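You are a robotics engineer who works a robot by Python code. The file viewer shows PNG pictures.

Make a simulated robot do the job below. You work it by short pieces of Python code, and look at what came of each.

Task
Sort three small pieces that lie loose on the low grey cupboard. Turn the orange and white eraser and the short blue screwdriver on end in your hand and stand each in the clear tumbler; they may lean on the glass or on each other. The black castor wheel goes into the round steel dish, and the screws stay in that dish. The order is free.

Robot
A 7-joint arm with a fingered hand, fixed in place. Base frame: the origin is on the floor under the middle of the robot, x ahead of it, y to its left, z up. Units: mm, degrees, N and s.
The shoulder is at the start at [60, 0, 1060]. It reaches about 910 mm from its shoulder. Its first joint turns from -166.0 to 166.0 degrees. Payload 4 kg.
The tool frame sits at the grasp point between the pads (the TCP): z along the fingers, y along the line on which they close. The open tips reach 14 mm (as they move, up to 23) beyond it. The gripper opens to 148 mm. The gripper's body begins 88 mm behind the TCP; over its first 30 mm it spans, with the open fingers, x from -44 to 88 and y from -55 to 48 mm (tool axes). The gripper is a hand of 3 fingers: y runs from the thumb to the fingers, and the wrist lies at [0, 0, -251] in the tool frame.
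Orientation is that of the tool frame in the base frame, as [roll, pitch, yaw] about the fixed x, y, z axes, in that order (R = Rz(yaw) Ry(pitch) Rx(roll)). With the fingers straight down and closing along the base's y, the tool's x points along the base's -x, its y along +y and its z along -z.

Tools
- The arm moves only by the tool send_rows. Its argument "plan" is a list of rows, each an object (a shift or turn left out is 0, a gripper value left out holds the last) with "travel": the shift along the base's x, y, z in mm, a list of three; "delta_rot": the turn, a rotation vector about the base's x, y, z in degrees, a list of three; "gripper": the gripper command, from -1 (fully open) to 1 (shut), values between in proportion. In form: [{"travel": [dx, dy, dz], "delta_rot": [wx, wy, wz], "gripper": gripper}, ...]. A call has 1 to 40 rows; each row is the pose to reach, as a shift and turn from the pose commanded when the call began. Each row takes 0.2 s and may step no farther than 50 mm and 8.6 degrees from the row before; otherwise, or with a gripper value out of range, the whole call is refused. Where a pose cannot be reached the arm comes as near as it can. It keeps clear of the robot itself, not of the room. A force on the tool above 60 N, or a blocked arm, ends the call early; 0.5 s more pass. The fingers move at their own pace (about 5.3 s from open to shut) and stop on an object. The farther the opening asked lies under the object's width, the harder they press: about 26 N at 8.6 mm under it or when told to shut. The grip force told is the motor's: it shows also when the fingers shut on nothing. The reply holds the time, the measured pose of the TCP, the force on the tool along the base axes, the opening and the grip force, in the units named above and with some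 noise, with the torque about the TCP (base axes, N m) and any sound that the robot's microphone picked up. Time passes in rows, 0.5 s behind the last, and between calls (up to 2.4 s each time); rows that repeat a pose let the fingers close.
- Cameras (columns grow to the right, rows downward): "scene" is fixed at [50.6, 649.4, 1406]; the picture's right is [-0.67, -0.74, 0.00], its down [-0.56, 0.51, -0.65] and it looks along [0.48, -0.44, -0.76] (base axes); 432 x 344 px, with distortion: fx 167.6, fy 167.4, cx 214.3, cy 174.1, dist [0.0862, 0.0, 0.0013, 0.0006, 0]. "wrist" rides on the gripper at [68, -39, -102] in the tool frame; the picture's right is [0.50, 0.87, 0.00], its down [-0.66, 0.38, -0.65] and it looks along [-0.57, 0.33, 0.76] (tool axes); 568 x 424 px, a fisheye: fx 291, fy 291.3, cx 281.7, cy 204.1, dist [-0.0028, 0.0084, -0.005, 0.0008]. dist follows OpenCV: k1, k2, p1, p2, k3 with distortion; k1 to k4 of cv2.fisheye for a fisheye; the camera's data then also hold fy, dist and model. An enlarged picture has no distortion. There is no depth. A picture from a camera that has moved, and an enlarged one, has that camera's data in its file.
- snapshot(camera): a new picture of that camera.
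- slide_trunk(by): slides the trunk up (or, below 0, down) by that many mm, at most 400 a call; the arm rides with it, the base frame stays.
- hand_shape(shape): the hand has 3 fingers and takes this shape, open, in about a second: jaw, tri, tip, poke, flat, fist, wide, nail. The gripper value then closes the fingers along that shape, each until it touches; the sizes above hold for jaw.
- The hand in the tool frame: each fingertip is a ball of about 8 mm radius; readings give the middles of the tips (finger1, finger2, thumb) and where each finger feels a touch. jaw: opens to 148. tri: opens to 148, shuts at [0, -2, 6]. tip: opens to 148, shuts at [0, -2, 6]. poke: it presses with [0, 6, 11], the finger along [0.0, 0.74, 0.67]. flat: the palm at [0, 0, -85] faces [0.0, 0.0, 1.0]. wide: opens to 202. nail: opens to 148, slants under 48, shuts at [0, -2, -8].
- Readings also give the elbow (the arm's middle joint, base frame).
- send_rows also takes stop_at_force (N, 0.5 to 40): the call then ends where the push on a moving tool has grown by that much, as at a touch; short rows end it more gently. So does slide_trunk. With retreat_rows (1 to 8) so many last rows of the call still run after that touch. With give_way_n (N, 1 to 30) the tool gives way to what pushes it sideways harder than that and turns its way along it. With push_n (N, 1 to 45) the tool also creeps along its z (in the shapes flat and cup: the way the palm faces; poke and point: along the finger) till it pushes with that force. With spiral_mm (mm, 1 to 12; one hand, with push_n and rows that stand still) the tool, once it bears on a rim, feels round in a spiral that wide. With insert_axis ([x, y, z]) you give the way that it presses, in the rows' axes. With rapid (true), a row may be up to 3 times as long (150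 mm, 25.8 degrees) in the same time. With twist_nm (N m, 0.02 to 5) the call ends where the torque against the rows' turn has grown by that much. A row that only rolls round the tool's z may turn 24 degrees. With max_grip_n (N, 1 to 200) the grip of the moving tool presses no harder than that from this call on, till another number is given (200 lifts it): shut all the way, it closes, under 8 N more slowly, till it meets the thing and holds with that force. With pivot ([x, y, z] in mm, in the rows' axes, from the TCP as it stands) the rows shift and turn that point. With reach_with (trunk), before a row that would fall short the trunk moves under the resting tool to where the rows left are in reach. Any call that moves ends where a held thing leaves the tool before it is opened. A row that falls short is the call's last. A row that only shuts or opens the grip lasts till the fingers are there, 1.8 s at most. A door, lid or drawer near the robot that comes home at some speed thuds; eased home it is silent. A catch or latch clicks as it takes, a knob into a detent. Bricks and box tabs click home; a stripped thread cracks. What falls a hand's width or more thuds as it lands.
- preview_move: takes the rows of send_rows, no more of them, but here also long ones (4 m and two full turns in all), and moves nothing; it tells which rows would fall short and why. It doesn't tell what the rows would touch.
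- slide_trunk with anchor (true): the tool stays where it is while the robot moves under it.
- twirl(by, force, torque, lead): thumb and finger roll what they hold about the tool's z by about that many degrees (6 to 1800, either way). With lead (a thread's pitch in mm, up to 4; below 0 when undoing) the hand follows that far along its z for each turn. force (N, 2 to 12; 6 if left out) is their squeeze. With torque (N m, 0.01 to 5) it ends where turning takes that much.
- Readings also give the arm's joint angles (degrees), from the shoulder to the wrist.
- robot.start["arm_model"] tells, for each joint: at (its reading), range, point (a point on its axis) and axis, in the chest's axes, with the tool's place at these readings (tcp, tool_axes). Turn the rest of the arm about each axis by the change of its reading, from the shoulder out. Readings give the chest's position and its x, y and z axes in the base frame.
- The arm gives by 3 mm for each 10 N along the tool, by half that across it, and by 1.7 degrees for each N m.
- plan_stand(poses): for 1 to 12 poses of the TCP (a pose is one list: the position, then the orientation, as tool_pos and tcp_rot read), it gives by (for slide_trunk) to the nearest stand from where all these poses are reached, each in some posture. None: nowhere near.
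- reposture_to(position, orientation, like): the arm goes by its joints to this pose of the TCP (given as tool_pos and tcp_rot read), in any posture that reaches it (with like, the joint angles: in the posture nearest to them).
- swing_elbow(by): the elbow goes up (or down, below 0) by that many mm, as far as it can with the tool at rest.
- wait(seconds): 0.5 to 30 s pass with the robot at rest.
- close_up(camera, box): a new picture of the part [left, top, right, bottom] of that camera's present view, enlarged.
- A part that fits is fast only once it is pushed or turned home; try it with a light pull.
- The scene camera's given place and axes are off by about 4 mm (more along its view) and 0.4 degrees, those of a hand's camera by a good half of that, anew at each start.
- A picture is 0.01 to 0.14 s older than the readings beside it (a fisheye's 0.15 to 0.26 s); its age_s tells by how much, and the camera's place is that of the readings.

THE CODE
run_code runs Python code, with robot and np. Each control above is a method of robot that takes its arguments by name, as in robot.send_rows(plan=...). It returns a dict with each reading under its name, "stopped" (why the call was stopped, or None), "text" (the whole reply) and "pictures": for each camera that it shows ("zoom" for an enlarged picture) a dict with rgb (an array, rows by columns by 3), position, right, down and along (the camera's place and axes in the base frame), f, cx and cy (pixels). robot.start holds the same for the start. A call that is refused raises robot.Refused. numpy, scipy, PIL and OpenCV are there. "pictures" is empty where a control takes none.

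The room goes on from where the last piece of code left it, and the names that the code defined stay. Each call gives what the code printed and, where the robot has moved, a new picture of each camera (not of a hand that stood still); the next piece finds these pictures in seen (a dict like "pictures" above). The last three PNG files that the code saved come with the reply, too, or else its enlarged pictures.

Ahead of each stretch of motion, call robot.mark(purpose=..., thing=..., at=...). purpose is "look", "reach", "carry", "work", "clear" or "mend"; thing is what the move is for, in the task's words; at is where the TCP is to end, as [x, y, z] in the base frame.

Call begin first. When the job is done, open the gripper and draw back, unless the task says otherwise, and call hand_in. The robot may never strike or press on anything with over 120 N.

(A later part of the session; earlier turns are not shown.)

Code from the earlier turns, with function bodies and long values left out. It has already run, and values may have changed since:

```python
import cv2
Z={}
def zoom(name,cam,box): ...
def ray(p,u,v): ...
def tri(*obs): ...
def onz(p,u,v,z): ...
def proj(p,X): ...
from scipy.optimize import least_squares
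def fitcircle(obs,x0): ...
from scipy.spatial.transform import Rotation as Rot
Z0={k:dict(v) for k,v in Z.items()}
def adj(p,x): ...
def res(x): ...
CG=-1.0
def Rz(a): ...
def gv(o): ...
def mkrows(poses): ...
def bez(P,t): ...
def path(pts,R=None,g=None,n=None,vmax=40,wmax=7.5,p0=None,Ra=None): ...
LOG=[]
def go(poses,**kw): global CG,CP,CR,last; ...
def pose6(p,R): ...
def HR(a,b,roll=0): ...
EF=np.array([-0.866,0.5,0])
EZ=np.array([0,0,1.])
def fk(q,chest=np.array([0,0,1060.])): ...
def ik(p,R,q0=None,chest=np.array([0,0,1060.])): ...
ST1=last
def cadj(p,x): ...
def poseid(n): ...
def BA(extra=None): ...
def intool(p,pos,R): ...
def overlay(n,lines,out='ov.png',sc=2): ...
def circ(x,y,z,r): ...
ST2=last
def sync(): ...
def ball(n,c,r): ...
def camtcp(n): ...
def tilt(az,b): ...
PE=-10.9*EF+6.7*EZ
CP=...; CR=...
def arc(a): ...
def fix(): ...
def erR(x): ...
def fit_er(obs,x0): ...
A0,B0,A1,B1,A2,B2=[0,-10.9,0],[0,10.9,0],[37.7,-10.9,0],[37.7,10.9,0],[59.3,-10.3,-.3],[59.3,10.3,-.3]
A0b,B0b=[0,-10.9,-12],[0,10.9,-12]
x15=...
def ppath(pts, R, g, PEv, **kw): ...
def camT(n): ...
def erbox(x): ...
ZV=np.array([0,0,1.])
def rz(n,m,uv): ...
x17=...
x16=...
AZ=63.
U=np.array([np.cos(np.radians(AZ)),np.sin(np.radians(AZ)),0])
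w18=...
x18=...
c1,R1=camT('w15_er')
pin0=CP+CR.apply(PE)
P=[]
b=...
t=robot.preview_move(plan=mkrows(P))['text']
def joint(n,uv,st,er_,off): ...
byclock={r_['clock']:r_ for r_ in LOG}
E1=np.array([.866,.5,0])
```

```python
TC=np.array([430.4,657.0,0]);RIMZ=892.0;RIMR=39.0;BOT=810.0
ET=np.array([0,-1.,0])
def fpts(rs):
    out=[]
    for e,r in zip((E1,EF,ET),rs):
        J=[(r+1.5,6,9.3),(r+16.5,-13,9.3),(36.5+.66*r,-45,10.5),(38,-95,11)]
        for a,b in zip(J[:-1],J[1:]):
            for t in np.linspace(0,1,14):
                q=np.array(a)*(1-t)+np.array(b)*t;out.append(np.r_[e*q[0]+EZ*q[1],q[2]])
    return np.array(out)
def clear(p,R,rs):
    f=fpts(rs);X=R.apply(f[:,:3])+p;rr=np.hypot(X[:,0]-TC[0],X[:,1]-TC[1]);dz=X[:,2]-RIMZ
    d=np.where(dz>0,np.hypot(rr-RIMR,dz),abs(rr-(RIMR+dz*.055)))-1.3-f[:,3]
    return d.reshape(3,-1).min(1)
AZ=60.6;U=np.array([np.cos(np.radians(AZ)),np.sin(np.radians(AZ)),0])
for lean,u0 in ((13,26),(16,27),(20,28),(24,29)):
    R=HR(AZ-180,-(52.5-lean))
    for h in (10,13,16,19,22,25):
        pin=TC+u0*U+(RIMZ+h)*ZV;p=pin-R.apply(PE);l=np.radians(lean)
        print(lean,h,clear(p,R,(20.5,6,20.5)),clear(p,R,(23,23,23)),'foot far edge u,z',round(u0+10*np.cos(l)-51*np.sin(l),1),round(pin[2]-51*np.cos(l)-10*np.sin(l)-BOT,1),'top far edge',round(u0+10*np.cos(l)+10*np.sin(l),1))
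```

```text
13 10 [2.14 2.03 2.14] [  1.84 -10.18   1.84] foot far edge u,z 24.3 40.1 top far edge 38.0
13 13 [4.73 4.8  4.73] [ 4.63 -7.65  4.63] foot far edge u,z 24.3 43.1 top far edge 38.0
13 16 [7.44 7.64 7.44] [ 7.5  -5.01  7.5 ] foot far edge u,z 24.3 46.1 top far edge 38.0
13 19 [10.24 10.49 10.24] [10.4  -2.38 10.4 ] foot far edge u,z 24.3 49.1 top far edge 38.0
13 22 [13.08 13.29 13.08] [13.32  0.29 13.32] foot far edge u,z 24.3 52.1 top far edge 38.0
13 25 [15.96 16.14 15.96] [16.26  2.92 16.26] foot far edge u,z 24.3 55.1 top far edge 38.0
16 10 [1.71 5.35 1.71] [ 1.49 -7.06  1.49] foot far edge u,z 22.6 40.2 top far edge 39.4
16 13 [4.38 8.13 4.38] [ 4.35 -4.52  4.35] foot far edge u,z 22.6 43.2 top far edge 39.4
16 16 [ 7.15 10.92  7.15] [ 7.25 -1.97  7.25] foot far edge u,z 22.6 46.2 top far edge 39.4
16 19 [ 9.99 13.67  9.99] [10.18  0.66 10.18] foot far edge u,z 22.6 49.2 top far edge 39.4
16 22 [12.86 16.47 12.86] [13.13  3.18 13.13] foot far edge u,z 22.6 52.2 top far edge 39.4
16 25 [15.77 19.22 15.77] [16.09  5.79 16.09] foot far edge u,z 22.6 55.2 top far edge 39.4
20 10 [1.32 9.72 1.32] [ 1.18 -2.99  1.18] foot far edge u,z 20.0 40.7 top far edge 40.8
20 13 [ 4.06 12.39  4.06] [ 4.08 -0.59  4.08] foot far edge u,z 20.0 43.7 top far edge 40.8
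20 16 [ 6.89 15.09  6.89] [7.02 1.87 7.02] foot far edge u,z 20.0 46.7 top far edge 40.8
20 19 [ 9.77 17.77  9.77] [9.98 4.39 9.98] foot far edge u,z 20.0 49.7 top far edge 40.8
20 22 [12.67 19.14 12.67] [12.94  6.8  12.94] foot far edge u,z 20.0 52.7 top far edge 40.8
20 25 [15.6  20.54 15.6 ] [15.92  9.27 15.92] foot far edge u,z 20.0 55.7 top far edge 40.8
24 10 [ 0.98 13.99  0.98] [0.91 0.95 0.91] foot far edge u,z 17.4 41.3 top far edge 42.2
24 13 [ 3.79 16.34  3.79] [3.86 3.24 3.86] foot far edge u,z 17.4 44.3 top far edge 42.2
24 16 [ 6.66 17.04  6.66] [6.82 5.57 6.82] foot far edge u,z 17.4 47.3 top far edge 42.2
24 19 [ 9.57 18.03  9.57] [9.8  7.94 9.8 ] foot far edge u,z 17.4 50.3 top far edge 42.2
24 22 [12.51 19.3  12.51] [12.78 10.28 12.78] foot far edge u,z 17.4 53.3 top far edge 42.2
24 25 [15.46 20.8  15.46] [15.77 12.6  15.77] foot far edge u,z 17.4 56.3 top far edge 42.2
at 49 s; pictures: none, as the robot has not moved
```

```python
def ss(t): t=min(1,max(0,t));return (1-np.cos(np.pi*t))/2
def trap(t,a=.2):
    t=min(1,max(0,t));v=1/(1-a)
    return v*t*t/(2*a) if t<a else (1-v*(1-t)**2/(2*a) if t>1-a else v*(t-a/2))
pin0=CP+CR.apply(PE);pinH=TC+19*U+956*ZV
N=30;P=[]
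for i in range(1,N+1):
    t=i/N;k=trap(t)
    a=63+(AZ-180-63)*k;b=-19+9*np.sin(np.pi*min(1,t/.55))**2*1.0-19*ss((t-.35)/.65)
    p=bez([pin0,pin0+[-5,-8,95],pinH-70*U+25*ZV,pinH],ss(t));R=HR(a,b);P.append((p-R.apply(PE),R,1.0))
print(robot.preview_move(plan=mkrows(P))['text'])
q=last['joint angles'];Rp=CR
EA=np.cos(np.radians(37.5))*EF+np.sin(np.radians(37.5))*EZ
for p,R,g in P:
    q,e=ik(p,R,q);ft=p+R.apply(PE+52*EA)
    print(p.round(),q.round(),round(e,1),'step',np.degrees((R*Rp.inv()).magnitude()).round(1),'clr',clear(p,R,(20.5,6,20.5)).min().round(),'foot',np.hypot(*(ft-TC)[:2]).round(),ft[2].round());Rp=R
```

```text
would fall short: row 29 (row 29: the arm is stretched; short by 3.0 mm and 308.0 degrees; another posture of the arm reaches the last pose; with reach_with the robot looks for a place from which the rows are in reach)
fingertips at the last pose, as now bent (base frame): [[455.0, 662.0, 955.0], [433.0, 660.0, 947.0], [424.0, 680.0, 956.0]]
[285. 520. 854.] [-67.  69.  -2.  38.   3.  92. -57.] 0.0 step 0.7 clr 94.0 foot 184.0 808.0
[285. 520. 857.] [-67.  67.  -3.  41.   4.  90. -56.] 0.0 step 2.1 clr 95.0 foot 183.0 811.0
[286. 520. 861.] [-67.  64.  -3.  45.   5.  87. -53.] 0.0 step 3.5 clr 96.0 foot 182.0 815.0
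[287. 519. 866.] [-66.  62.  -3.  49.   6.  84. -50.] 0.0 step 4.7 clr 98.0 foot 180.0 821.0
[288. 518. 873.] [-66.  59.  -4.  53.   7.  81. -45.] 0.0 step 5.9 clr 99.0 foot 178.0 829.0
[291. 518. 880.] [-66.  56.  -5.  56.   9.  78. -40.] 0.0 step 7.1 clr 100.0 foot 175.0 837.0
[294. 518. 889.] [-66.  55.  -7.  58.  11.  77. -34.] 0.0 step 7.7 clr 102.0 foot 172.0 845.0
[298. 520. 897.] [-66.  54.  -8.  59.  13.  77. -27.] 0.0 step 7.6 clr 105.0 foot 169.0 854.0
[303. 522. 906.] [-66.  53.  -9.  58.  14.  77. -21.] 0.0 step 7.6 clr 107.0 foot 166.0 863.0
[309. 525. 915.] [-65.  54. -10.  55.  16.  79. -15.] 0.0 step 7.6 clr 109.0 foot 162.0 872.0
[317. 530. 923.] [-64.  55. -10.  52.  19.  81.  -9.] 0.0 step 7.7 clr 109.0 foot 156.0 880.0
[326. 536. 931.] [-63.  57. -11.  48.  21.  84.  -2.] 0.0 step 7.8 clr 107.0 foot 150.0 887.0
[335. 543. 939.] [-61.  58. -11.  43.  24.  86.   4.] 0.0 step 7.9 clr 98.0 foot 141.0 893.0
[345. 551. 945.] [-59.  60. -10.  39.  27.  87.  11.] 0.0 step 7.9 clr 88.0 foot 132.0 899.0
[356. 560. 951.] [-57.  62. -10.  35.  29.  87.  18.] 0.0 step 7.9 clr 78.0 foot 121.0 904.0
[367. 569. 955.] [-56.  63. -10.  33.  31.  86.  25.] 0.0 step 7.8 clr 70.0 foot 109.0 908.0
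[377. 579. 959.] [-55.  64. -10.  31.  33.  85.  31.] 0.0 step 7.7 clr 64.0 foot 97.0 912.0
[387. 590. 962.] [-55.  63. -11.  32.  35.  81.  37.] 0.0 step 7.7 clr 61.0 foot 84.0 914.0
[396. 600. 963.] [-55.  63. -11.  34.  36.  77.  43.] 0.0 step 7.7 clr 59.0 foot 72.0 916.0
[405. 609. 964.] [-56.  61. -12.  37.  38.  72.  49.] 0.0 step 7.7 clr 55.0 foot 60.0 916.0
[412. 619. 964.] [-57.  59. -13.  41.  39.  66.  54.] 0.0 step 7.8 clr 53.0 foot 48.0 916.0
[418. 627. 964.] [-59.  58. -15.  46.  40.  60.  59.] 0.0 step 7.7 clr 52.0 foot 38.0 915.0
[422. 635. 962.] [-61.  56. -16.  50.  41.  54.  65.] 0.0 step 7.7 clr 52.0 foot 28.0 914.0
[426. 642. 961.] [-63.  55. -19.  53.  42.  48.  71.] 0.0 step 7.7 clr 53.0 foot 19.0 912.0
[429. 648. 959.] [-67.  55. -22.  56.  42.  43.  78.] 0.0 step 7.1 clr 53.0 foot 12.0 911.0
[431. 653. 958.] [-69.  55. -25.  57.  42.  40.  85.] 0.0 step 5.8 clr 53.0 foot 6.0 909.0
[432. 657. 957.] [-72.  55. -27.  58.  41.  38.  90.] 0.0 step 4.5 clr 52.0 foot 1.0 908.0
[433. 660. 955.] [-74.  56. -29.  58.  41.  37.  95.] 0.0 step 3.2 clr 52.0 foot 3.0 907.0
[433. 662. 955.] [-75.  56. -31.  58.  41.  36.  97.] 0.0 step 1.9 clr 52.0 foot 5.0 906.0
[433. 662. 955.] [-75.  56. -31.  58.  41.  36.  98.] 0.0 step 0.6 clr 52.0 foot 6.0 906.0
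at 49 s; pictures: scene, wrist
```

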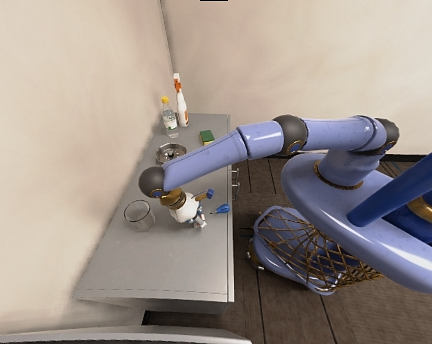

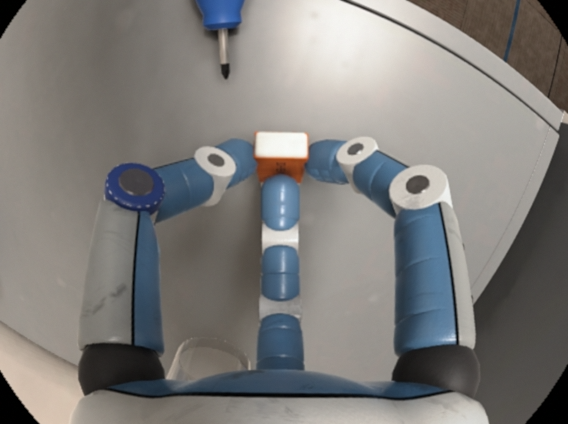

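```python
AZ=67.;U=np.array([np.cos(np.radians(AZ)),np.sin(np.radians(AZ)),0]);V=np.cross(ZV,U)
pinH=TC+21*U+954*ZV
N=29;P=[]
for i in range(1,N+1):
    t=i/N;k=trap(t)
    a=63+(AZ-180-63)*k;b=-19+8*np.sin(np.pi*min(1,t/.7))**2-19*ss((t-.4)/.6)
    p=bez([pin0,pin0+[-5,-8,95],pinH-75*U+25*ZV,pinH],ss(t));R=HR(a,b);P.append((p-R.apply(PE),R,1.0))
t=robot.preview_move(plan=mkrows(P))['text'];print(t);assert 'every row' in t
robot.mark(purpose='carry',thing='orange and white eraser',at=[float(a) for a in P[-1][0]-48*ZV])
r=go(P,max_grip_n=2);ST20=last
zoom('w20','wrist',[150,90,414,354])
zoom('s20','scene',[95,170,175,234])
```

```text
every row is in reach
fingertips at the last pose, as now bent (base frame): [[455.0, 666.0, 953.0], [433.0, 662.0, 945.0], [422.0, 681.0, 954.0]]
clock: 55.3
tool_pos: [433.5, 663.6, 951.2]
tcp_rot: [-158.6, -32.2, 30.8]
ft_force: [0.5, 0.1, -0.4]
moment: [0.01, 0.0, 0.02]
opening: 18.1
grip_force: 2.1
shape: jaw
fingertips: [[17.2, 10.0, 5.7], [-5.6, 2.3, 4.2], [-0.2, -20.7, 6.3]]
touch: [[13.7, 5.2, 6.6], -, [2.8, -14.4, 5.3]]
joint angles: [-70.6, 55.8, -24.9, 57.0, 40.5, 36.2, 90.0]
elbow: [170.2, 275.5, 1221.4]
joints allow a turn about the tool's z of: [90.0, -310.0]
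trunk travel left (down, up): [-494.0, 96.0]
chest position: [-0.1, 0.3, 1058.6]
chest axes: [[1.0, 0.0, -0.0001], [0.0, 1.0, -0.0003], [0.0001, 0.0003, 1.0]]
stopped: None cmd [433.64 664.63 952.57]
w20 (568, 568, 3) {'position': array([ 434.2,  664.1, 1078.9]), 'right': array([ 0.92, -0.39,  0.  ]), 'down': array([-0.39, -0.92,  0.05]), 'along': array([-0.02, -0.05, -1.  ]), 'f': 524.7, 'cx': 283.0, 'cy': 239.8, 'age_s': 0.172}
s20 (343, 432, 3) {'position': array([  50.6,  649.4, 1406. ]), 'right': array([-0.67, -0.74,  0.  ]), 'down': array([-0.56,  0.51, -0.65]), 'along': array([ 0.48, -0.44, -0.76]), 'f': 911.3, 'cx': 633.3, 'cy': 22.3, 'age_s': 0.034}
at 55 s; pictures: scene, wrist, w20.png, s20.png
```

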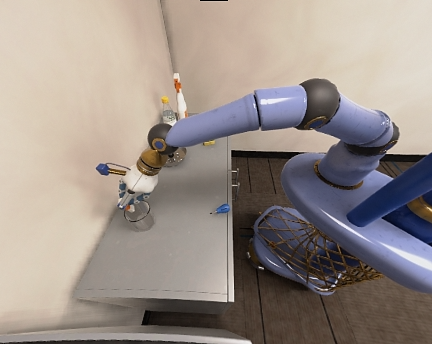

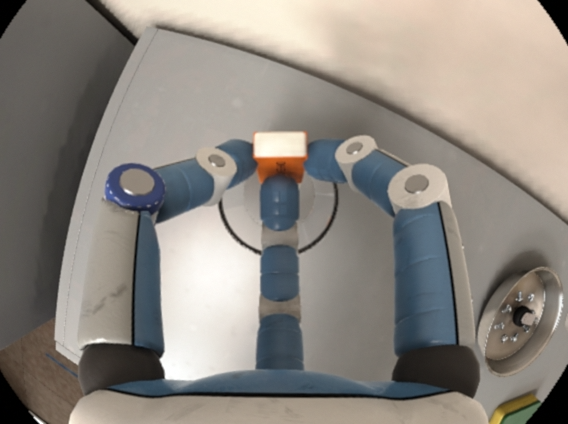

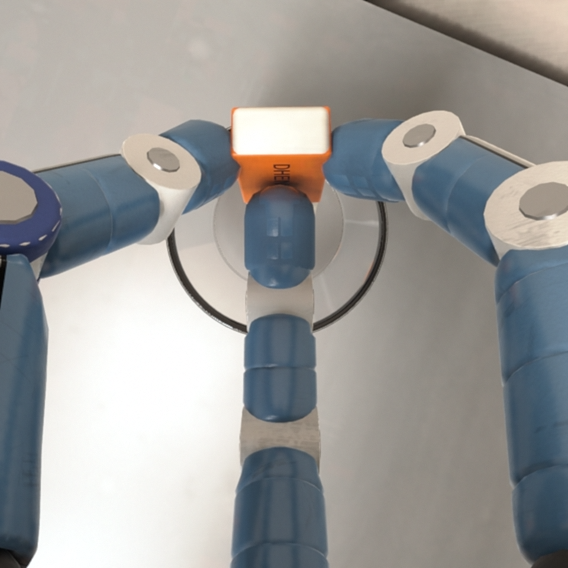

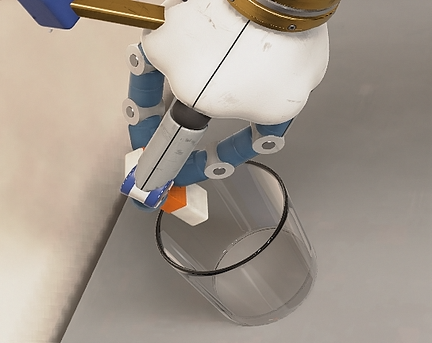

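```python
zoom('w20_b','wrist',[210,120,354,264]);zoom('s20_b','scene',[114,194,154,226])
fix()
rim=fitcircle([('w20',[(171,240),(178,272),(200,303),(245,329),(315,327),(350,306),(375,270),(384,230),(381,203)]),('s20',[(158,235),(170,262),(205,274),(245,262),(275,235),(286,200),(275,175),(250,163)])],[430,657,891,39]);print(rim)
print(fitcircle([('w20',[(215,230),(225,262),(244,281),(315,278),(335,255),(344,222),(338,197)]),('s20',[(215,268),(235,241),(265,230),(290,235)])],[430,657,810,33]))
```

```text
w20_b (568, 568, 3) {'position': array([ 434.2,  664.1, 1078.9]), 'right': array([ 0.92, -0.39,  0.  ]), 'down': array([-0.39, -0.92,  0.05]), 'along': array([-0.02, -0.05, -1.  ]), 'f': 1091.3, 'cx': 282.6, 'cy': 333.0, 'age_s': 0.172}
s20_b (343, 432, 3) {'position': array([  50.6,  649.4, 1406. ]), 'right': array([-0.67, -0.74,  0.  ]), 'down': array([-0.56,  0.51, -0.65]), 'along': array([ 0.48, -0.44, -0.76]), 'f': 1814.1, 'cx': 1063.4, 'cy': -208.6, 'age_s': 0.034}
(array([429.45, 657.7 , 890.56,  38.22]), array([ 0.1,  0.5, -0.1, -0.9, -1. , -0.7, -0.6, -0.2,  0. , -0. , -0.1,
        0. , -0.2,  0.2,  0.7,  1.1,  1.3]))
(array([429.36, 658.76, 811.56,  33.03]), array([-0.7,  0.3,  0.9,  0.3, -0.1,  0.4,  0.2, -0.5,  0.9, -0.2, -1.4]))
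at 55 s; pictures: w20_b.png, s20_b.png
```

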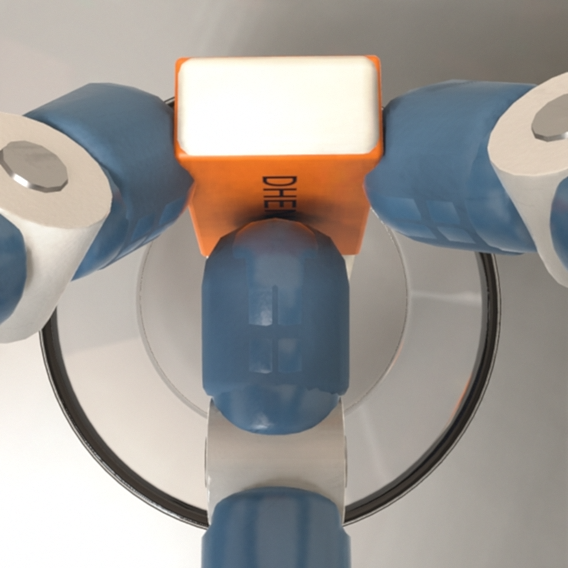

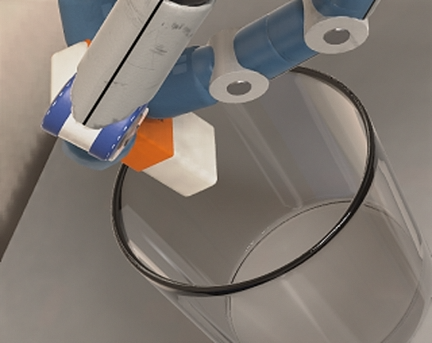

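```python
w20=[('w20_b',A0,(175,159)),('w20_b',B0,(384,157)),('w20_b',A0b,(176,58)),('w20_b',B0b,(381,55)),('w20_b',A1,(201,256)),('w20_b',B1,(360,254))]
x20=fit_er(w20+[('s20_b',A1,(173,155)),('s20_b',[37.7,-10.9,-12],(141,171)),('s20_b',A2,(217,181)),('s20_b',B2,(214,126)),('s20_b',[59,-10.3,-11.5],(187,196)),('s20_b',[-1,10.3,-11.5],(52,55))],[438,676,961,-113,76,0])
Rx=erR(x20);axs=Rx.apply([1,0,0]);print('lean far',np.degrees(np.arcsin(-axs@U)),'side',np.degrees(np.arcsin(-axs@V)),'width axis along U',Rx.apply([0,1,0])@U)
rim=fitcircle([('w20_b',[(47,335),(65,410),(115,475),(205,520),(348,515),(420,472),(475,390),(492,310),(486,257)]),('s20_b',[(117,210),(135,262),(170,285),(220,291),(290,266),(350,215),(371,160),(360,110),(330,80)])],[430,657,891,39]);print(rim)
print('inner',[np.hypot(*(onz('w20_b',u,v,rim[0][2])-rim[0][:3])[:2]).round(1) for u,v in[(57,310),(483,310),(205,510)]])
TC=np.r_[rim[0][:2],0]
for L_ in erbox(x20)[2:5:2]: print(np.c_[(L_[:4]-TC)@U,(L_[:4]-TC)@V,L_[:4,2]])
pm=x20[:3]+Rx.apply([8.5,0,-2.2]);print('pinch',pm,(pm-TC)@U,(pm-TC)@V,'cmd',CP+CR.apply(PE))
```

```text
pose [ 438.3   674.28  962.28 -111.56   74.99    0.91] rms 1.54
lean far 15.005549908298999 side 0.3737186768065387 width axis along U 0.009928121160126806
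(array([429.07, 657.68, 891.46,  38.08]), array([ 0.2,  0.6,  0.2, -1.1, -1.1, -0.7, -0.5,  0. ,  0.3,  0. , -0.1,
       -0.1,  0. , -0.7,  0.5,  0.6,  0.6,  1.4]))
inner [np.float64(36.4), np.float64(36.6), np.float64(35.3)]
[[ 19.11   8.89 963.5 ]
 [ 19.32 -12.9  963.58]
 [ 30.91 -12.8  960.48]
 [ 30.7    9.   960.39]]
[[  3.34   8.5  904.67]
 [  3.56 -13.3  904.76]
 [ 15.15 -13.2  901.66]
 [ 14.93   8.6  901.57]]
pinch [438.3  674.19 953.5 ] 18.80408187202308 -2.0503637128167482 cmd [438.61 676.33 954.  ]
at 55 s; pictures: none, as the robot has not moved
```

```python
RIMR=38.0;RIMZ=891.5
d=3.6*U+2.1*V
for h in (10,11,12,20,22):
    p=np.r_[(pm+d)[:2],RIMZ+h]-CR.apply(PE);print(h,clear(p,CR,(20.5,6,20.5)),clear(p,CR,(23,23,23)))
p0=CP.copy()
dz=[1.5,5,10,15,20,25,30,35,40,44,47,49,50.3]
P=[(p0+d*min(1,k/20)-k*ZV,CR,1.0) for k in dz]
r=go(P,stop_at_force=2)
zoom('w21_b','wrist',[170,90,394,314]);zoom('s21_b','scene',[114,194,164,234])
```

```text
10 [3.24 1.88 3.2 ] [  2.62 -10.51   2.58]
11 [4.03 2.84 3.99] [ 3.49 -9.92  3.45]
12 [4.83 3.75 4.79] [ 4.37 -8.99  4.34]
20 [11.85 11.22 11.82] [11.81 -2.5  11.79]
22 [13.7  13.06 13.67] [13.73 -0.71 13.71]
clock: 58.4
tool_pos: [434.0, 666.7, 901.1]
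tcp_rot: [-158.6, -32.3, 30.8]
ft_force: [-0.2, -0.2, -0.9]
moment: [-0.02, 0.01, -0.01]
opening: 18.1
grip_force: 2.2
shape: jaw
fingertips: [[17.2, 10.0, 5.7], [-5.6, 2.3, 4.2], [-0.2, -20.7, 6.3]]
touch: [[14.6, 5.3, 6.1], -, [3.2, -14.8, 6.0]]
joint angles: [-69.5, 59.6, -22.0, 57.9, 42.0, 30.9, 87.4]
elbow: [180.3, 282.8, 1201.7]
joints allow a turn about the tool's z of: [90.0, -310.0]
trunk travel left (down, up): [-494.0, 96.0]
chest position: [-0.2, 0.2, 1058.6]
chest axes: [[1.0, 0.0, 0.0], [0.0, 1.0, -0.0002], [0.0, 0.0002, 1.0]]
stopped: None cmd [433.11 668.76 902.27]
w21_b (568, 568, 3) {'position': array([ 434.1,  667. , 1029.6]), 'right': array([ 0.92, -0.39,  0.  ]), 'down': array([-0.39, -0.92,  0.05]), 'along': array([-0.02, -0.05, -1.  ]), 'f': 662.1, 'cx': 282.9, 'cy': 289.7, 'age_s': 0.184}
s21_b (343, 432, 3) {'position': array([  50.6,  649.4, 1406. ]), 'right': array([-0.67, -0.74,  0.  ]), 'down': array([-0.56,  0.51, -0.65]), 'along': array([ 0.48, -0.44, -0.76]), 'f': 1453.3, 'cx': 852.3, 'cy': -167.1, 'age_s': 0.046}
at 58 s; pictures: scene, wrist, w21_b.png, s21_b.png
```

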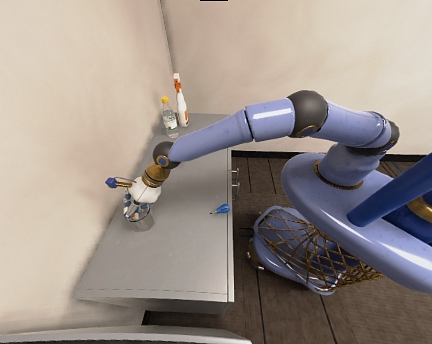

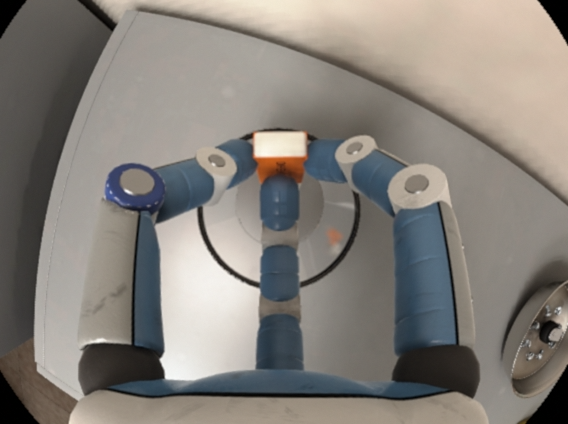

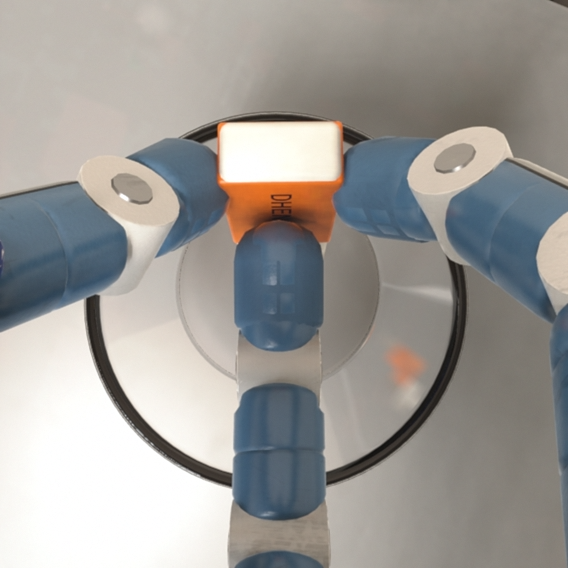

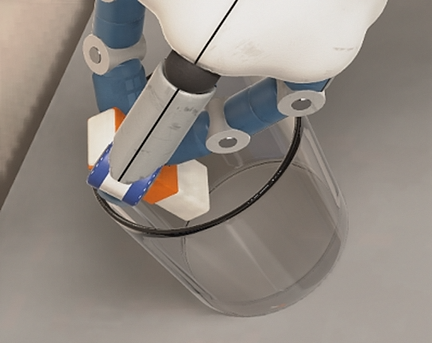

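```python
p0=CP.copy()
robot.mark(purpose='clear',thing='orange and white eraser',at=[float(a) for a in p0+14*ZV])
P=[(p0+k*ZV+0.7*V,CR,gv(30)) for k in (3.5,7.5,10.5,12.5,13.5,14)]
r=go(P)
zoom('w22_b','wrist',[170,90,394,314]);zoom('s22_b','scene',[114,194,164,234])
```

```text
clock: 60.0
tool_pos: [432.8, 668.4, 915.3]
tcp_rot: [-158.6, -32.3, 30.8]
ft_force: [-0.5, 0.0, -0.3]
moment: [0.0, -0.02, 0.02]
opening: 29.7
grip_force: 0.0
shape: jaw
fingertips: [[19.3, 12.8, 5.8], [-19.5, 11.1, 5.7], [-0.1, -23.7, 6.0]]
joint angles: [-69.9, 58.5, -22.8, 57.7, 41.3, 32.3, 88.4]
elbow: [177.5, 281.8, 1207.8]
joints allow a turn about the tool's z of: [90.0, -310.0]
trunk travel left (down, up): [-494.0, 96.0]
chest position: [-0.2, 0.2, 1058.6]
chest axes: [[1.0, 0.0, 0.0], [0.0, 1.0, -0.0002], [0.0, 0.0002, 1.0]]
stopped: None cmd [432.47 669.04 916.27]
w22_b (568, 568, 3) {'position': array([ 432.9,  667.2, 1043.4]), 'right': array([ 0.92, -0.39,  0.  ]), 'down': array([-0.39, -0.92,  0.05]), 'along': array([-0.02, -0.05, -1.  ]), 'f': 662.1, 'cx': 282.9, 'cy': 289.7, 'age_s': 0.19}
s22_b (343, 432, 3) {'position': array([  50.6,  649.4, 1406. ]), 'right': array([-0.67, -0.74,  0.  ]), 'down': array([-0.56,  0.51, -0.65]), 'along': array([ 0.48, -0.44, -0.76]), 'f': 1453.3, 'cx': 852.3, 'cy': -167.1, 'age_s': 0.052}
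at 60 s; pictures: scene, wrist, w22_b.png, s22_b.png
```

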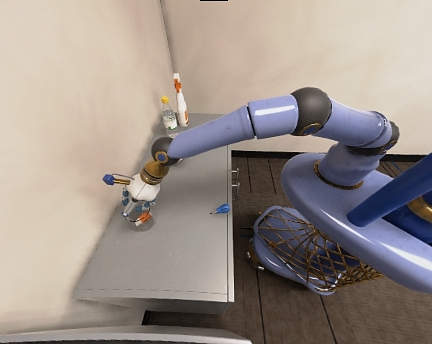

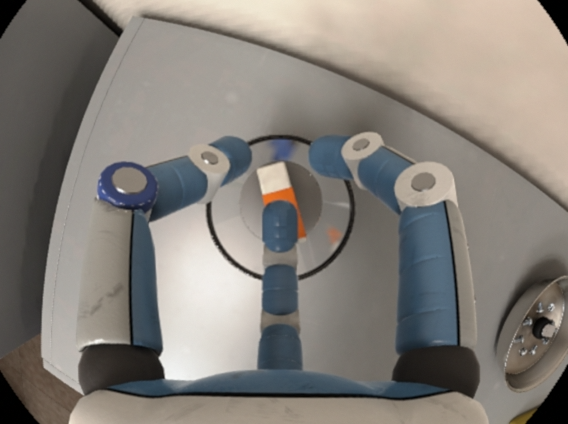

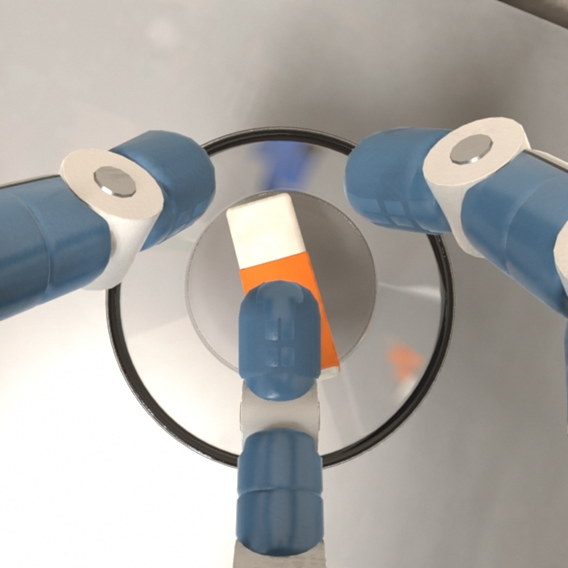

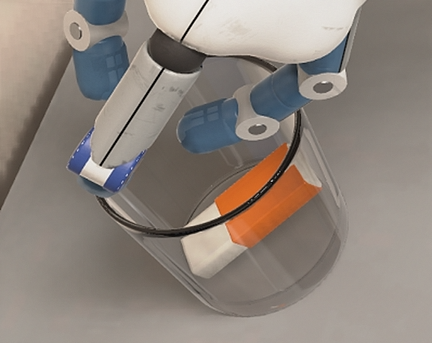

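```python
zoom('w22_c','wrist',[225,145,335,255])
fix();ST22=last
x22=fit_er([('w22_b',[59,-10.3,-11.5],(227,210)),('w22_b',[59,10.3,-11.5],(289,194)),('w22_b',[37.7,-10.9,-12],(239,269)),('w22_b',[37.7,10.9,-12],(307,252)),('w22_b',B0b,(339,366))],[420,630,840,83,25,180])
print(erbox(x22)[2],erbox(x22)[4])
x22=fit_er([('w22_b',[59,10.3,-11.5],(227,210)),('w22_b',[59,-10.3,-11.5],(289,194)),('w22_b',[37.7,10.9,-12],(239,269)),('w22_b',[37.7,-10.9,-12],(307,252)),('w22_b',A0b,(339,366))],[420,630,840,83,25,180])
for o in [(('w22_b',227,210),('s22_b',194,273)),(('w22_b',239,269),('s22_b',232,240)),(('w22_b',307,252),('s22_b',215,201)),(('w22_b',339,366),('s22_b',285,143))]: print(tri(*o))
print(fitcircle([('w22_b',[(113,300),(135,385),(190,443),(238,461),(325,459),(390,422),(435,355),(446,290),(280,133),(215,146),(345,146)]),('s22_b',[(105,205),(130,226),(170,233),(220,220),(270,188),(297,140)])],[430,657,891,39]))
```

```text
w22_c (568, 568, 3) {'position': array([ 432.9,  667.2, 1043.4]), 'right': array([ 0.92, -0.39,  0.  ]), 'down': array([-0.39, -0.92,  0.05]), 'along': array([-0.02, -0.05, -1.  ]), 'f': 1463.0, 'cx': 292.6, 'cy': 305.7, 'age_s': 0.19}
pose [423.22 627.31 839.73  81.73  22.9  181.4 ] rms 0.11
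[[412.28 627.8  840.48]
 [433.82 624.46 839.99]
 [434.78 629.04 851.05]
 [413.24 632.37 851.53]
 [412.28 627.8  840.48]] [[420.35 683.31 816.79]
 [441.88 679.98 816.3 ]
 [442.84 684.55 827.35]
 [421.31 687.89 827.84]
 [420.35 683.31 816.79]]
pose [425.18 637.51 864.13  81.62  25.36   1.22] rms 0.07
(array([421.62, 686.99, 825.23]), [0.3, 0.3])
(array([418.27, 667.91, 834.98]), [0.0, 0.0])
(array([439.98, 664.82, 834.03]), [0.4, 0.4])
(array([434.94, 630.23, 848.85]), [0.3, 0.3])
(array([427.53, 657.06, 892.81,  37.91]), array([-0.4,  0. ,  0.4, -0. , -0.1, -0.3, -0.2,  0.1, -0.1, -0.2,  0.1,
        0.5,  0.4, -0.1, -0.9,  0.4,  0.4]))
at 60 s; pictures: w22_c.png
```

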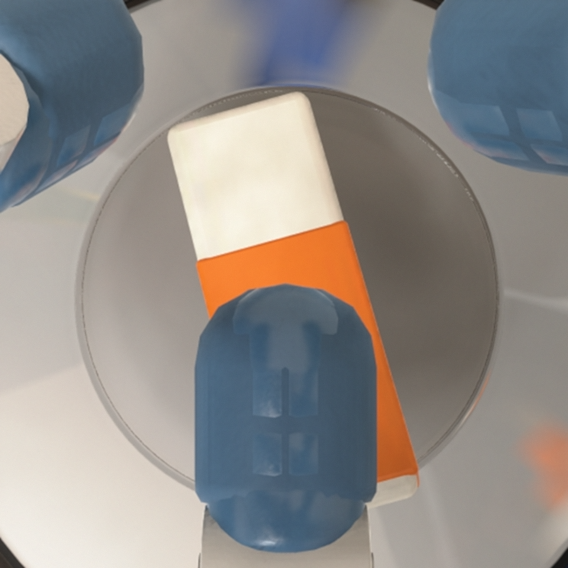

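```python
p=robot.start['pictures']['wrist']
K=np.array([[p['f'],0,p['cx']],[0,p['fy'],p['cy']],[0,0,1]])
uv=cv2.fisheye.undistortPoints(np.array([[[461,112.]],[[481,176.]]]),K,p['dist']).reshape(-1,2)
q=Z0['w_all'];J82=[joint('w_all',(q['cx']+q['f']*a,q['cy']+q['f']*b),robot.start,E1,o) for (a,b),o in zip(uv,(9.5,11))];print(J82)
RR=[6,27,32,82]
DIPr=np.polyfit(RR,[24,43,47.2,J82[0][0]],2);DIPz=np.polyfit(RR,[-12.5,-13.5,-13,J82[0][1]],1);PIPr=np.polyfit(RR,[40.4,54.5,57,J82[1][0]],2);PIPz=np.polyfit(RR,[-44,-46,-46,J82[1][1]],1)
def fpts(rs):
    out=[]
    for e,r in zip((E1,EF,ET),rs):
        J=[(r+2,6,8.8),(np.polyval(DIPr,r),np.polyval(DIPz,r),9.3),(np.polyval(PIPr,r),np.polyval(PIPz,r),10.5),(38,-95,11)]
        for a,b in zip(J[:-1],J[1:]):
            for t in np.linspace(0,1,14):
                q=np.array(a)*(1-t)+np.array(b)*t;out.append(np.r_[e*q[0]+EZ*q[1],q[2]])
    return np.array(out)
# tumbler centre in commanded coordinates
TCm=np.array([427.8,657.1,0]);tcp_cam=camtcp('w22_b')[0];print(tcp_cam,CP,ST22['tool_pos'])
TC=np.array([428.6,659.3,0]);RIMZ=892.3
AZ=68.;U=np.array([np.cos(np.radians(AZ)),np.sin(np.radians(AZ)),0]);V=np.cross(ZV,U)
for b in (22,23,24):
    Rg=HR(AZ-180,-b)
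    s=least_squares(lambda x:clear(TC+x[0]*U+866*ZV,Rg,[x[1]]*3)[:2],[0,50]);pg=TC+s.x[0]*U+866*ZV
    tips=Rg.apply([e*(s.x[1]+2)+6*EZ for e in(E1,EF,ET)])+pg
    print(b,s.x,pg,tips[:,2],ik(pg,Rg,last['joint angles']),ik(pg+[0,0,65]-6*U,HR(AZ-180,-b-3),last['joint angles']))
```

```text
[array([ 75.47, -19.59]), array([ 64.21, -51.3 ])]
[433.63 668.57 915.39] [432.47 669.04 916.27] [432.8, 668.4, 915.3]
22 [-3.04 46.06] [427.46 656.48 866.  ] [869.44 842.43 869.44] (array([-65.51,  76.16, -28.92,  24.44,  34.29,  61.05, 103.93]), np.float64(0.0005289178933232378)) (array([-68.2 ,  65.17, -28.66,  37.06,  34.37,  57.89, 100.29]), np.float64(0.00018119617943672517))
23 [-3.27 46.22] [427.38 656.27 866.  ] [869.9  841.63 869.9 ] (array([-66.69,  73.69, -28.42,  30.26,  34.77,  57.42, 101.91]), np.float64(0.00030625148805412506)) (array([-68.81,  63.75, -28.34,  40.4 ,  34.79,  55.33,  99.02]), np.float64(0.0001404168710939552))
24 [-3.5  46.39] [427.29 656.05 866.  ] [870.36 840.84 870.36] (array([-67.49,  71.87, -27.97,  34.57,  35.27,  54.44, 100.28]), np.float64(0.0002159117092958309)) (array([-69.3 ,  62.48, -28.  ,  43.38,  35.24,  52.92,  97.8 ]), np.float64(0.0001109993672143952))
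at 60 s; pictures: none, as the robot has not moved
```

```python
Rg=HR(AZ-180,-25);pg=TC-3.7*U+866*ZV
pv=TC-3*U+922*ZV
N=13;P=[]
for i in range(1,N+1):
    t=i/N;R=HR(67-180+ss(t),-38+12*ss(t/.6));p=bez([CP,CP+[-2,-5,28],pv+[0,0,18],pv],trap(t,.15));P.append((p,R,gv(96)))
    print(p.round(),[clear(p,R,[min(56,23+14*max(0,i*.2+dt))]*3).min().round(1) for dt in(-.4,0,.3)])
t=robot.preview_move(plan=mkrows(P+[(pg,Rg,gv(96))]))['text'];print(t)
for k in np.linspace(0,1,6): print(clear(pv*(1-k)+pg*k,Rg,[56]*3))
```

```text
[432. 669. 918.] [np.float64(4.2), np.float64(2.1), np.float64(-0.7)]
[432. 668. 923.] [np.float64(8.9), np.float64(5.4), np.float64(2.8)]
[431. 666. 929.] [np.float64(12.9), np.float64(9.2), np.float64(6.3)]
[431. 665. 932.] [np.float64(15.3), np.float64(11.2), np.float64(7.9)]
[430. 663. 935.] [np.float64(15.7), np.float64(11.2), np.float64(7.7)]
[429. 662. 936.] [np.float64(14.4), np.float64(10.1), np.float64(7.4)]
[429. 660. 936.] [np.float64(12.3), np.float64(8.8), np.float64(7.0)]
[428. 659. 935.] [np.float64(9.4), np.float64(6.9), np.float64(6.1)]
[428. 658. 933.] [np.float64(6.0), np.float64(4.7), np.float64(5.1)]
[428. 657. 930.] [np.float64(2.6), np.float64(3.1), np.float64(5.0)]
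[428. 657. 927.] [np.float64(-0.0), np.float64(3.0), np.float64(4.6)]
[427. 657. 923.] [np.float64(0.2), np.float64(4.4), np.float64(4.4)]
[427. 657. 922.] [np.float64(2.4), np.float64(4.5), np.float64(4.5)]
every row is in reach
fingertips at the last pose, as now bent (base frame): [[451.0, 659.0, 865.0], [421.0, 638.0, 851.0], [414.0, 674.0, 865.0]]
[30.83  4.94 30.83]
[21.2   5.7  21.21]
[13.05  6.45 13.05]
[8.42 7.21 8.42]
[8.39 7.97 8.39]
[8.93 8.72 8.93]
at 60 s; pictures: scene, wrist
```

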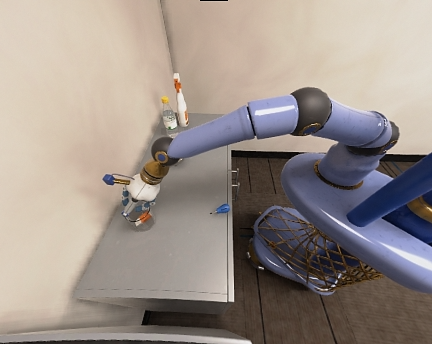

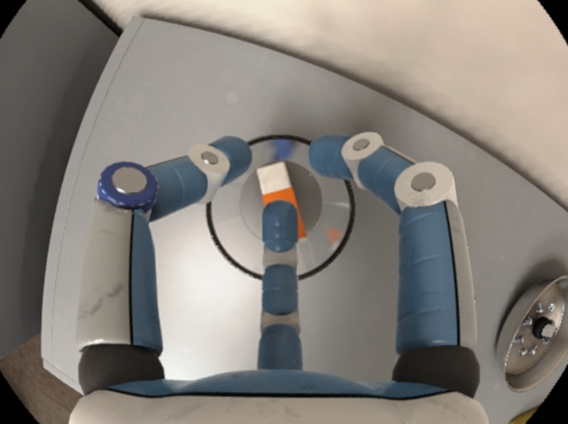

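```python
pv=TC-5*U+930*ZV
N=13;P=[]
for i in range(1,N+1):
    t=i/N;R=HR(67-180+ss(t),-38+12*ss(t/.6));p=bez([CP,CP+[-2,-5,30],pv+[0,0,12],pv],trap(t,.15));P.append((p,R,gv(96) if i>1 else CG))
robot.mark(purpose='mend',thing='orange and white eraser (toppled in the clear tumbler)',at=[float(a) for a in pg])
r=go(P);ST23=last
zoom('w23_b','wrist',[185,105,375,295]);zoom('s23_b','scene',[114,194,164,234])
```

```text
clock: 62.9
tool_pos: [428.2, 653.3, 929.4]
tcp_rot: [-166.3, -22.4, 35.2]
ft_force: [-0.7, -0.3, 0.3]
moment: [0.01, -0.02, 0.0]
opening: 95.1
grip_force: 0.0
shape: jaw
fingertips: [[48.1, 28.1, 6.5], [-48.5, 27.5, 6.0], [0.0, -55.7, 6.5]]
joint angles: [-68.3, 65.0, -28.7, 37.7, 34.9, 56.4, 99.8]
elbow: [196.8, 289.6, 1172.5]
joints allow a turn about the tool's z of: [70.0, -290.0]
trunk travel left (down, up): [-494.0, 96.0]
chest position: [-0.1, 0.3, 1058.6]
chest axes: [[1.0, 0.0, -0.0001], [0.0, 1.0, -0.0003], [0.0001, 0.0003, 1.0]]
stopped: None cmd [426.73 654.66 930.  ]
w23_b (568, 568, 3) {'position': array([ 438.5,  678.7, 1054.2]), 'right': array([ 0.93, -0.38,  0.  ]), 'down': array([-0.36, -0.9 ,  0.26]), 'along': array([-0.09, -0.24, -0.97]), 'f': 804.1, 'cx': 289.4, 'cy': 297.1, 'age_s': 0.167}
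s23_b (343, 432, 3) {'position': array([  50.6,  649.4, 1406. ]), 'right': array([-0.67, -0.74,  0.  ]), 'down': array([-0.56,  0.51, -0.65]), 'along': array([ 0.48, -0.44, -0.76]), 'f': 1453.3, 'cx': 852.3, 'cy': -167.1, 'age_s': 0.029}
at 63 s; pictures: scene, wrist, w23_b.png, s23_b.png
```

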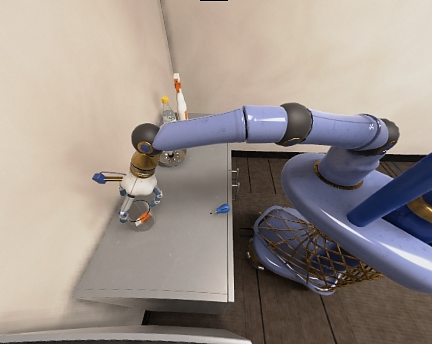

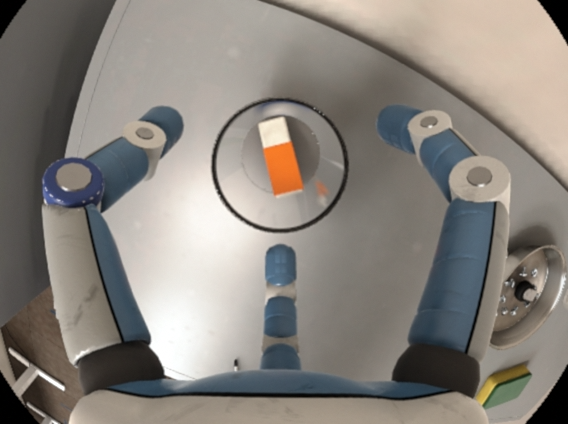

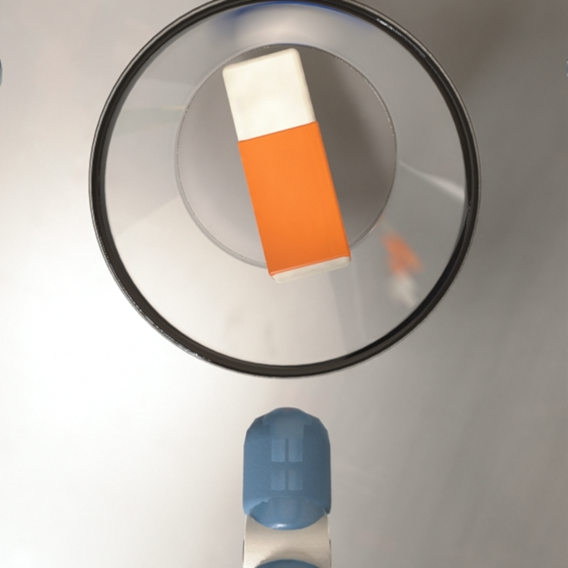

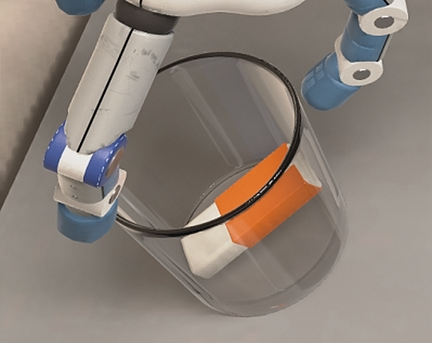

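```python
fix()
rim=fitcircle([('w23_b',[(97,185),(120,85),(180,22),(385,22),(445,88),(473,190),(440,285),(370,349),(285,371),(195,348),(125,283)]),('s23_b',[(130,226),(170,233),(220,220),(270,188),(297,140),(290,90),(260,62),(220,54),(180,62)])],[430,657,891,39]);print(rim)
print('outer',[np.hypot(*(onz('w23_b',u,v,rim[0][2])-rim[0][:3])[:2]).round(1) for u,v in[(88,185),(481,190),(285,378)]],'inner',[np.hypot(*(onz('w23_b',u,v,rim[0][2])-rim[0][:3])[:2]).round(1) for u,v in[(106,185),(464,190),(285,365)]])
print(fitcircle([('w23_b',[(176,165),(200,90),(235,55),(330,55),(380,100),(397,160),(380,215),(245,260),(200,225)]),('w22_c',[(80,290),(120,165),(280,90),(420,140),(496,290),(450,430),(150,450)]),('s_tu',[(195,185),(225,163),(255,154)])],[430,657,812,33]))
print(camtcp('w23_b')[0],tri(('w23_b',287,447),('s23_b',327,90)),CP+CR.apply(57.7*EF+6*EZ))
P=path([pg],Rg,gv(96),n=9)
P=[(p,R,gv(96) if i<6 else gv(88)) for i,(p,R,g) in enumerate(P)]
r=go(P)
zoom('w24_b','wrist',[130,50,434,354]);zoom('s24_b','scene',[110,190,170,238])
```

```text
(array([429.13, 657.53, 891.92,  38.35]), array([-0.4,  0.4,  0.4, -0.3, -1. , -0.7, -1.3, -1.1, -0.7, -0.6, -0.3,
        0. , -0.1, -0.5,  1.1,  1. ,  0.2,  0.8,  1.4,  1.5]))
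outer [np.float64(39.8), np.float64(39.3), np.float64(39.2)] inner [np.float64(36.2), np.float64(35.9), np.float64(36.3)]
(array([428.39, 657.45, 815.9 ,  32.27]), array([-0.3, -0.6,  0.8,  0.3,  0.2,  0.6,  0.1, -0.4, -0.7,  0.4,  0.8,
       -0.7, -1.1, -0.4,  0.4,  0.4,  0.3, -0.3,  0.2]))
[429.13 655.31 928.68] (array([410.04, 609.03, 899.35]), [0.4, 0.4]) [408.29 609.02 899.31]
clock: 65.0
tool_pos: [427.5, 654.1, 866.6]
tcp_rot: [-167.1, -21.3, 35.5]
ft_force: [0.7, 0.7, 0.8]
moment: [-0.01, 0.0, -0.01]
opening: 88.3
grip_force: 0.0
shape: jaw
fingertips: [[44.9, 25.5, 6.4], [-43.6, 25.8, 6.4], [0.2, -51.7, 6.5]]
joint angles: [-68.1, 69.9, -27.2, 38.9, 35.2, 51.5, 98.9]
elbow: [198.8, 293.5, 1143.8]
joints allow a turn about the tool's z of: [80.0, -290.0]
trunk travel left (down, up): [-494.0, 96.0]
chest position: [-0.1, 0.3, 1058.6]
chest axes: [[1.0, 0.0, -0.0001], [0.0, 1.0, -0.0003], [0.0001, 0.0003, 1.0]]
stopped: None cmd [427.21 655.87 866.  ]
w24_b (568, 568, 3) {'position': array([439.4, 681. , 989.7]), 'right': array([ 0.93, -0.38,  0.  ]), 'down': array([-0.36, -0.89,  0.28]), 'along': array([-0.1 , -0.26, -0.96]), 'f': 439.8, 'cx': 283.1, 'cy': 288.6, 'age_s': 0.175}
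s24_b (343, 432, 3) {'position': array([  50.6,  649.4, 1406. ]), 'right': array([-0.67, -0.74,  0.  ]), 'down': array([-0.56,  0.51, -0.65]), 'along': array([ 0.48, -0.44, -0.76]), 'f': 1212.2, 'cx': 739.1, 'cy': -111.2, 'age_s': 0.037}
at 65 s; pictures: scene, wrist, w24_b.png, s24_b.png
```

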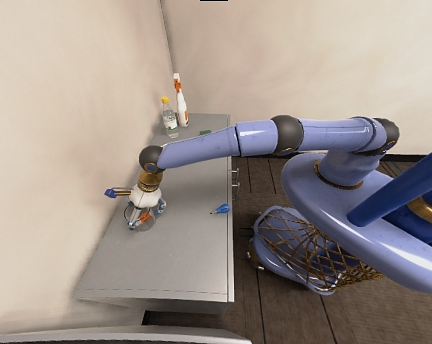

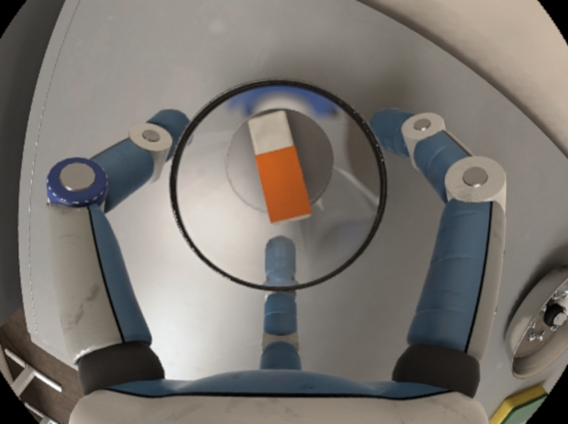

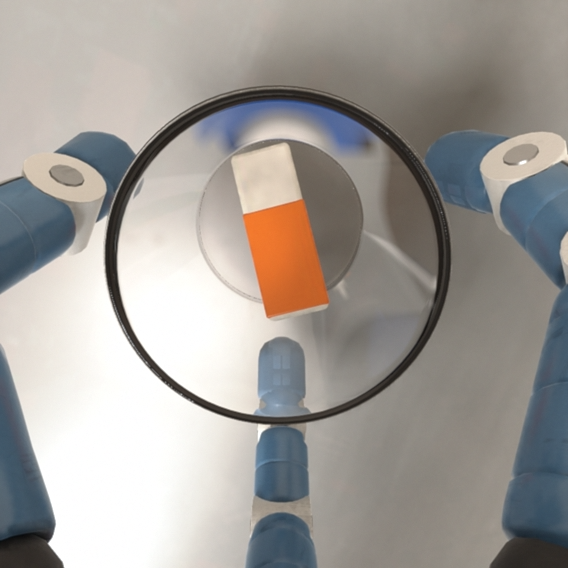

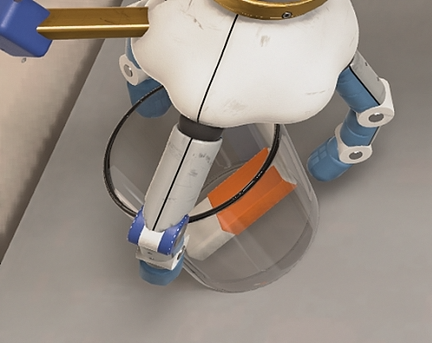

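```python
r=go([(CP+0.7*V,CR,1.0)]*5,max_grip_n=12);ST25=last
zoom('w25_b','wrist',[130,50,434,354]);zoom('s25_b','scene',[110,190,170,238])
```

```text
clock: 67.0
tool_pos: [427.3, 654.1, 866.1]
tcp_rot: [-167.2, -21.2, 35.5]
ft_force: [-0.9, -0.2, -0.2]
mean force: [-0.33, 0.1, 0.17]
moment: [-0.07, 0.04, -0.01]
opening: 73.3
grip_force: 12.0
shape: jaw
fingertips: [[37.6, 23.3, 6.5], [-40.1, 23.1, 6.3], [-0.7, -43.5, 5.4]]
touch: [[33.9, 19.7, 3.6], [-34.8, 20.7, 8.1], [1.4, -39.2, 5.5]]
joint angles: [-68.1, 70.0, -27.2, 38.6, 35.1, 51.8, 99.1]
elbow: [197.6, 296.6, 1141.8]
joints allow a turn about the tool's z of: [80.0, -290.0]
trunk travel left (down, up): [-494.0, 96.0]
chest position: [-0.2, 0.3, 1058.6]
chest axes: [[1.0, 0.0, 0.0], [0.0, 1.0, -0.0003], [0.0, 0.0003, 1.0]]
stopped: None cmd [426.56 656.13 866.  ]
w25_b (568, 568, 3) {'position': array([438.6, 681.9, 990.8]), 'right': array([ 0.93, -0.38,  0.  ]), 'down': array([-0.36, -0.89,  0.28]), 'along': array([-0.1 , -0.26, -0.96]), 'f': 439.8, 'cx': 283.1, 'cy': 288.6, 'age_s': 0.182}
s25_b (343, 432, 3) {'position': array([  50.6,  649.4, 1406. ]), 'right': array([-0.67, -0.74,  0.  ]), 'down': array([-0.56,  0.51, -0.65]), 'along': array([ 0.48, -0.44, -0.76]), 'f': 1212.2, 'cx': 739.1, 'cy': -111.2, 'age_s': 0.044}
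at 67 s; pictures: scene, wrist, w25_b.png, s25_b.png
```

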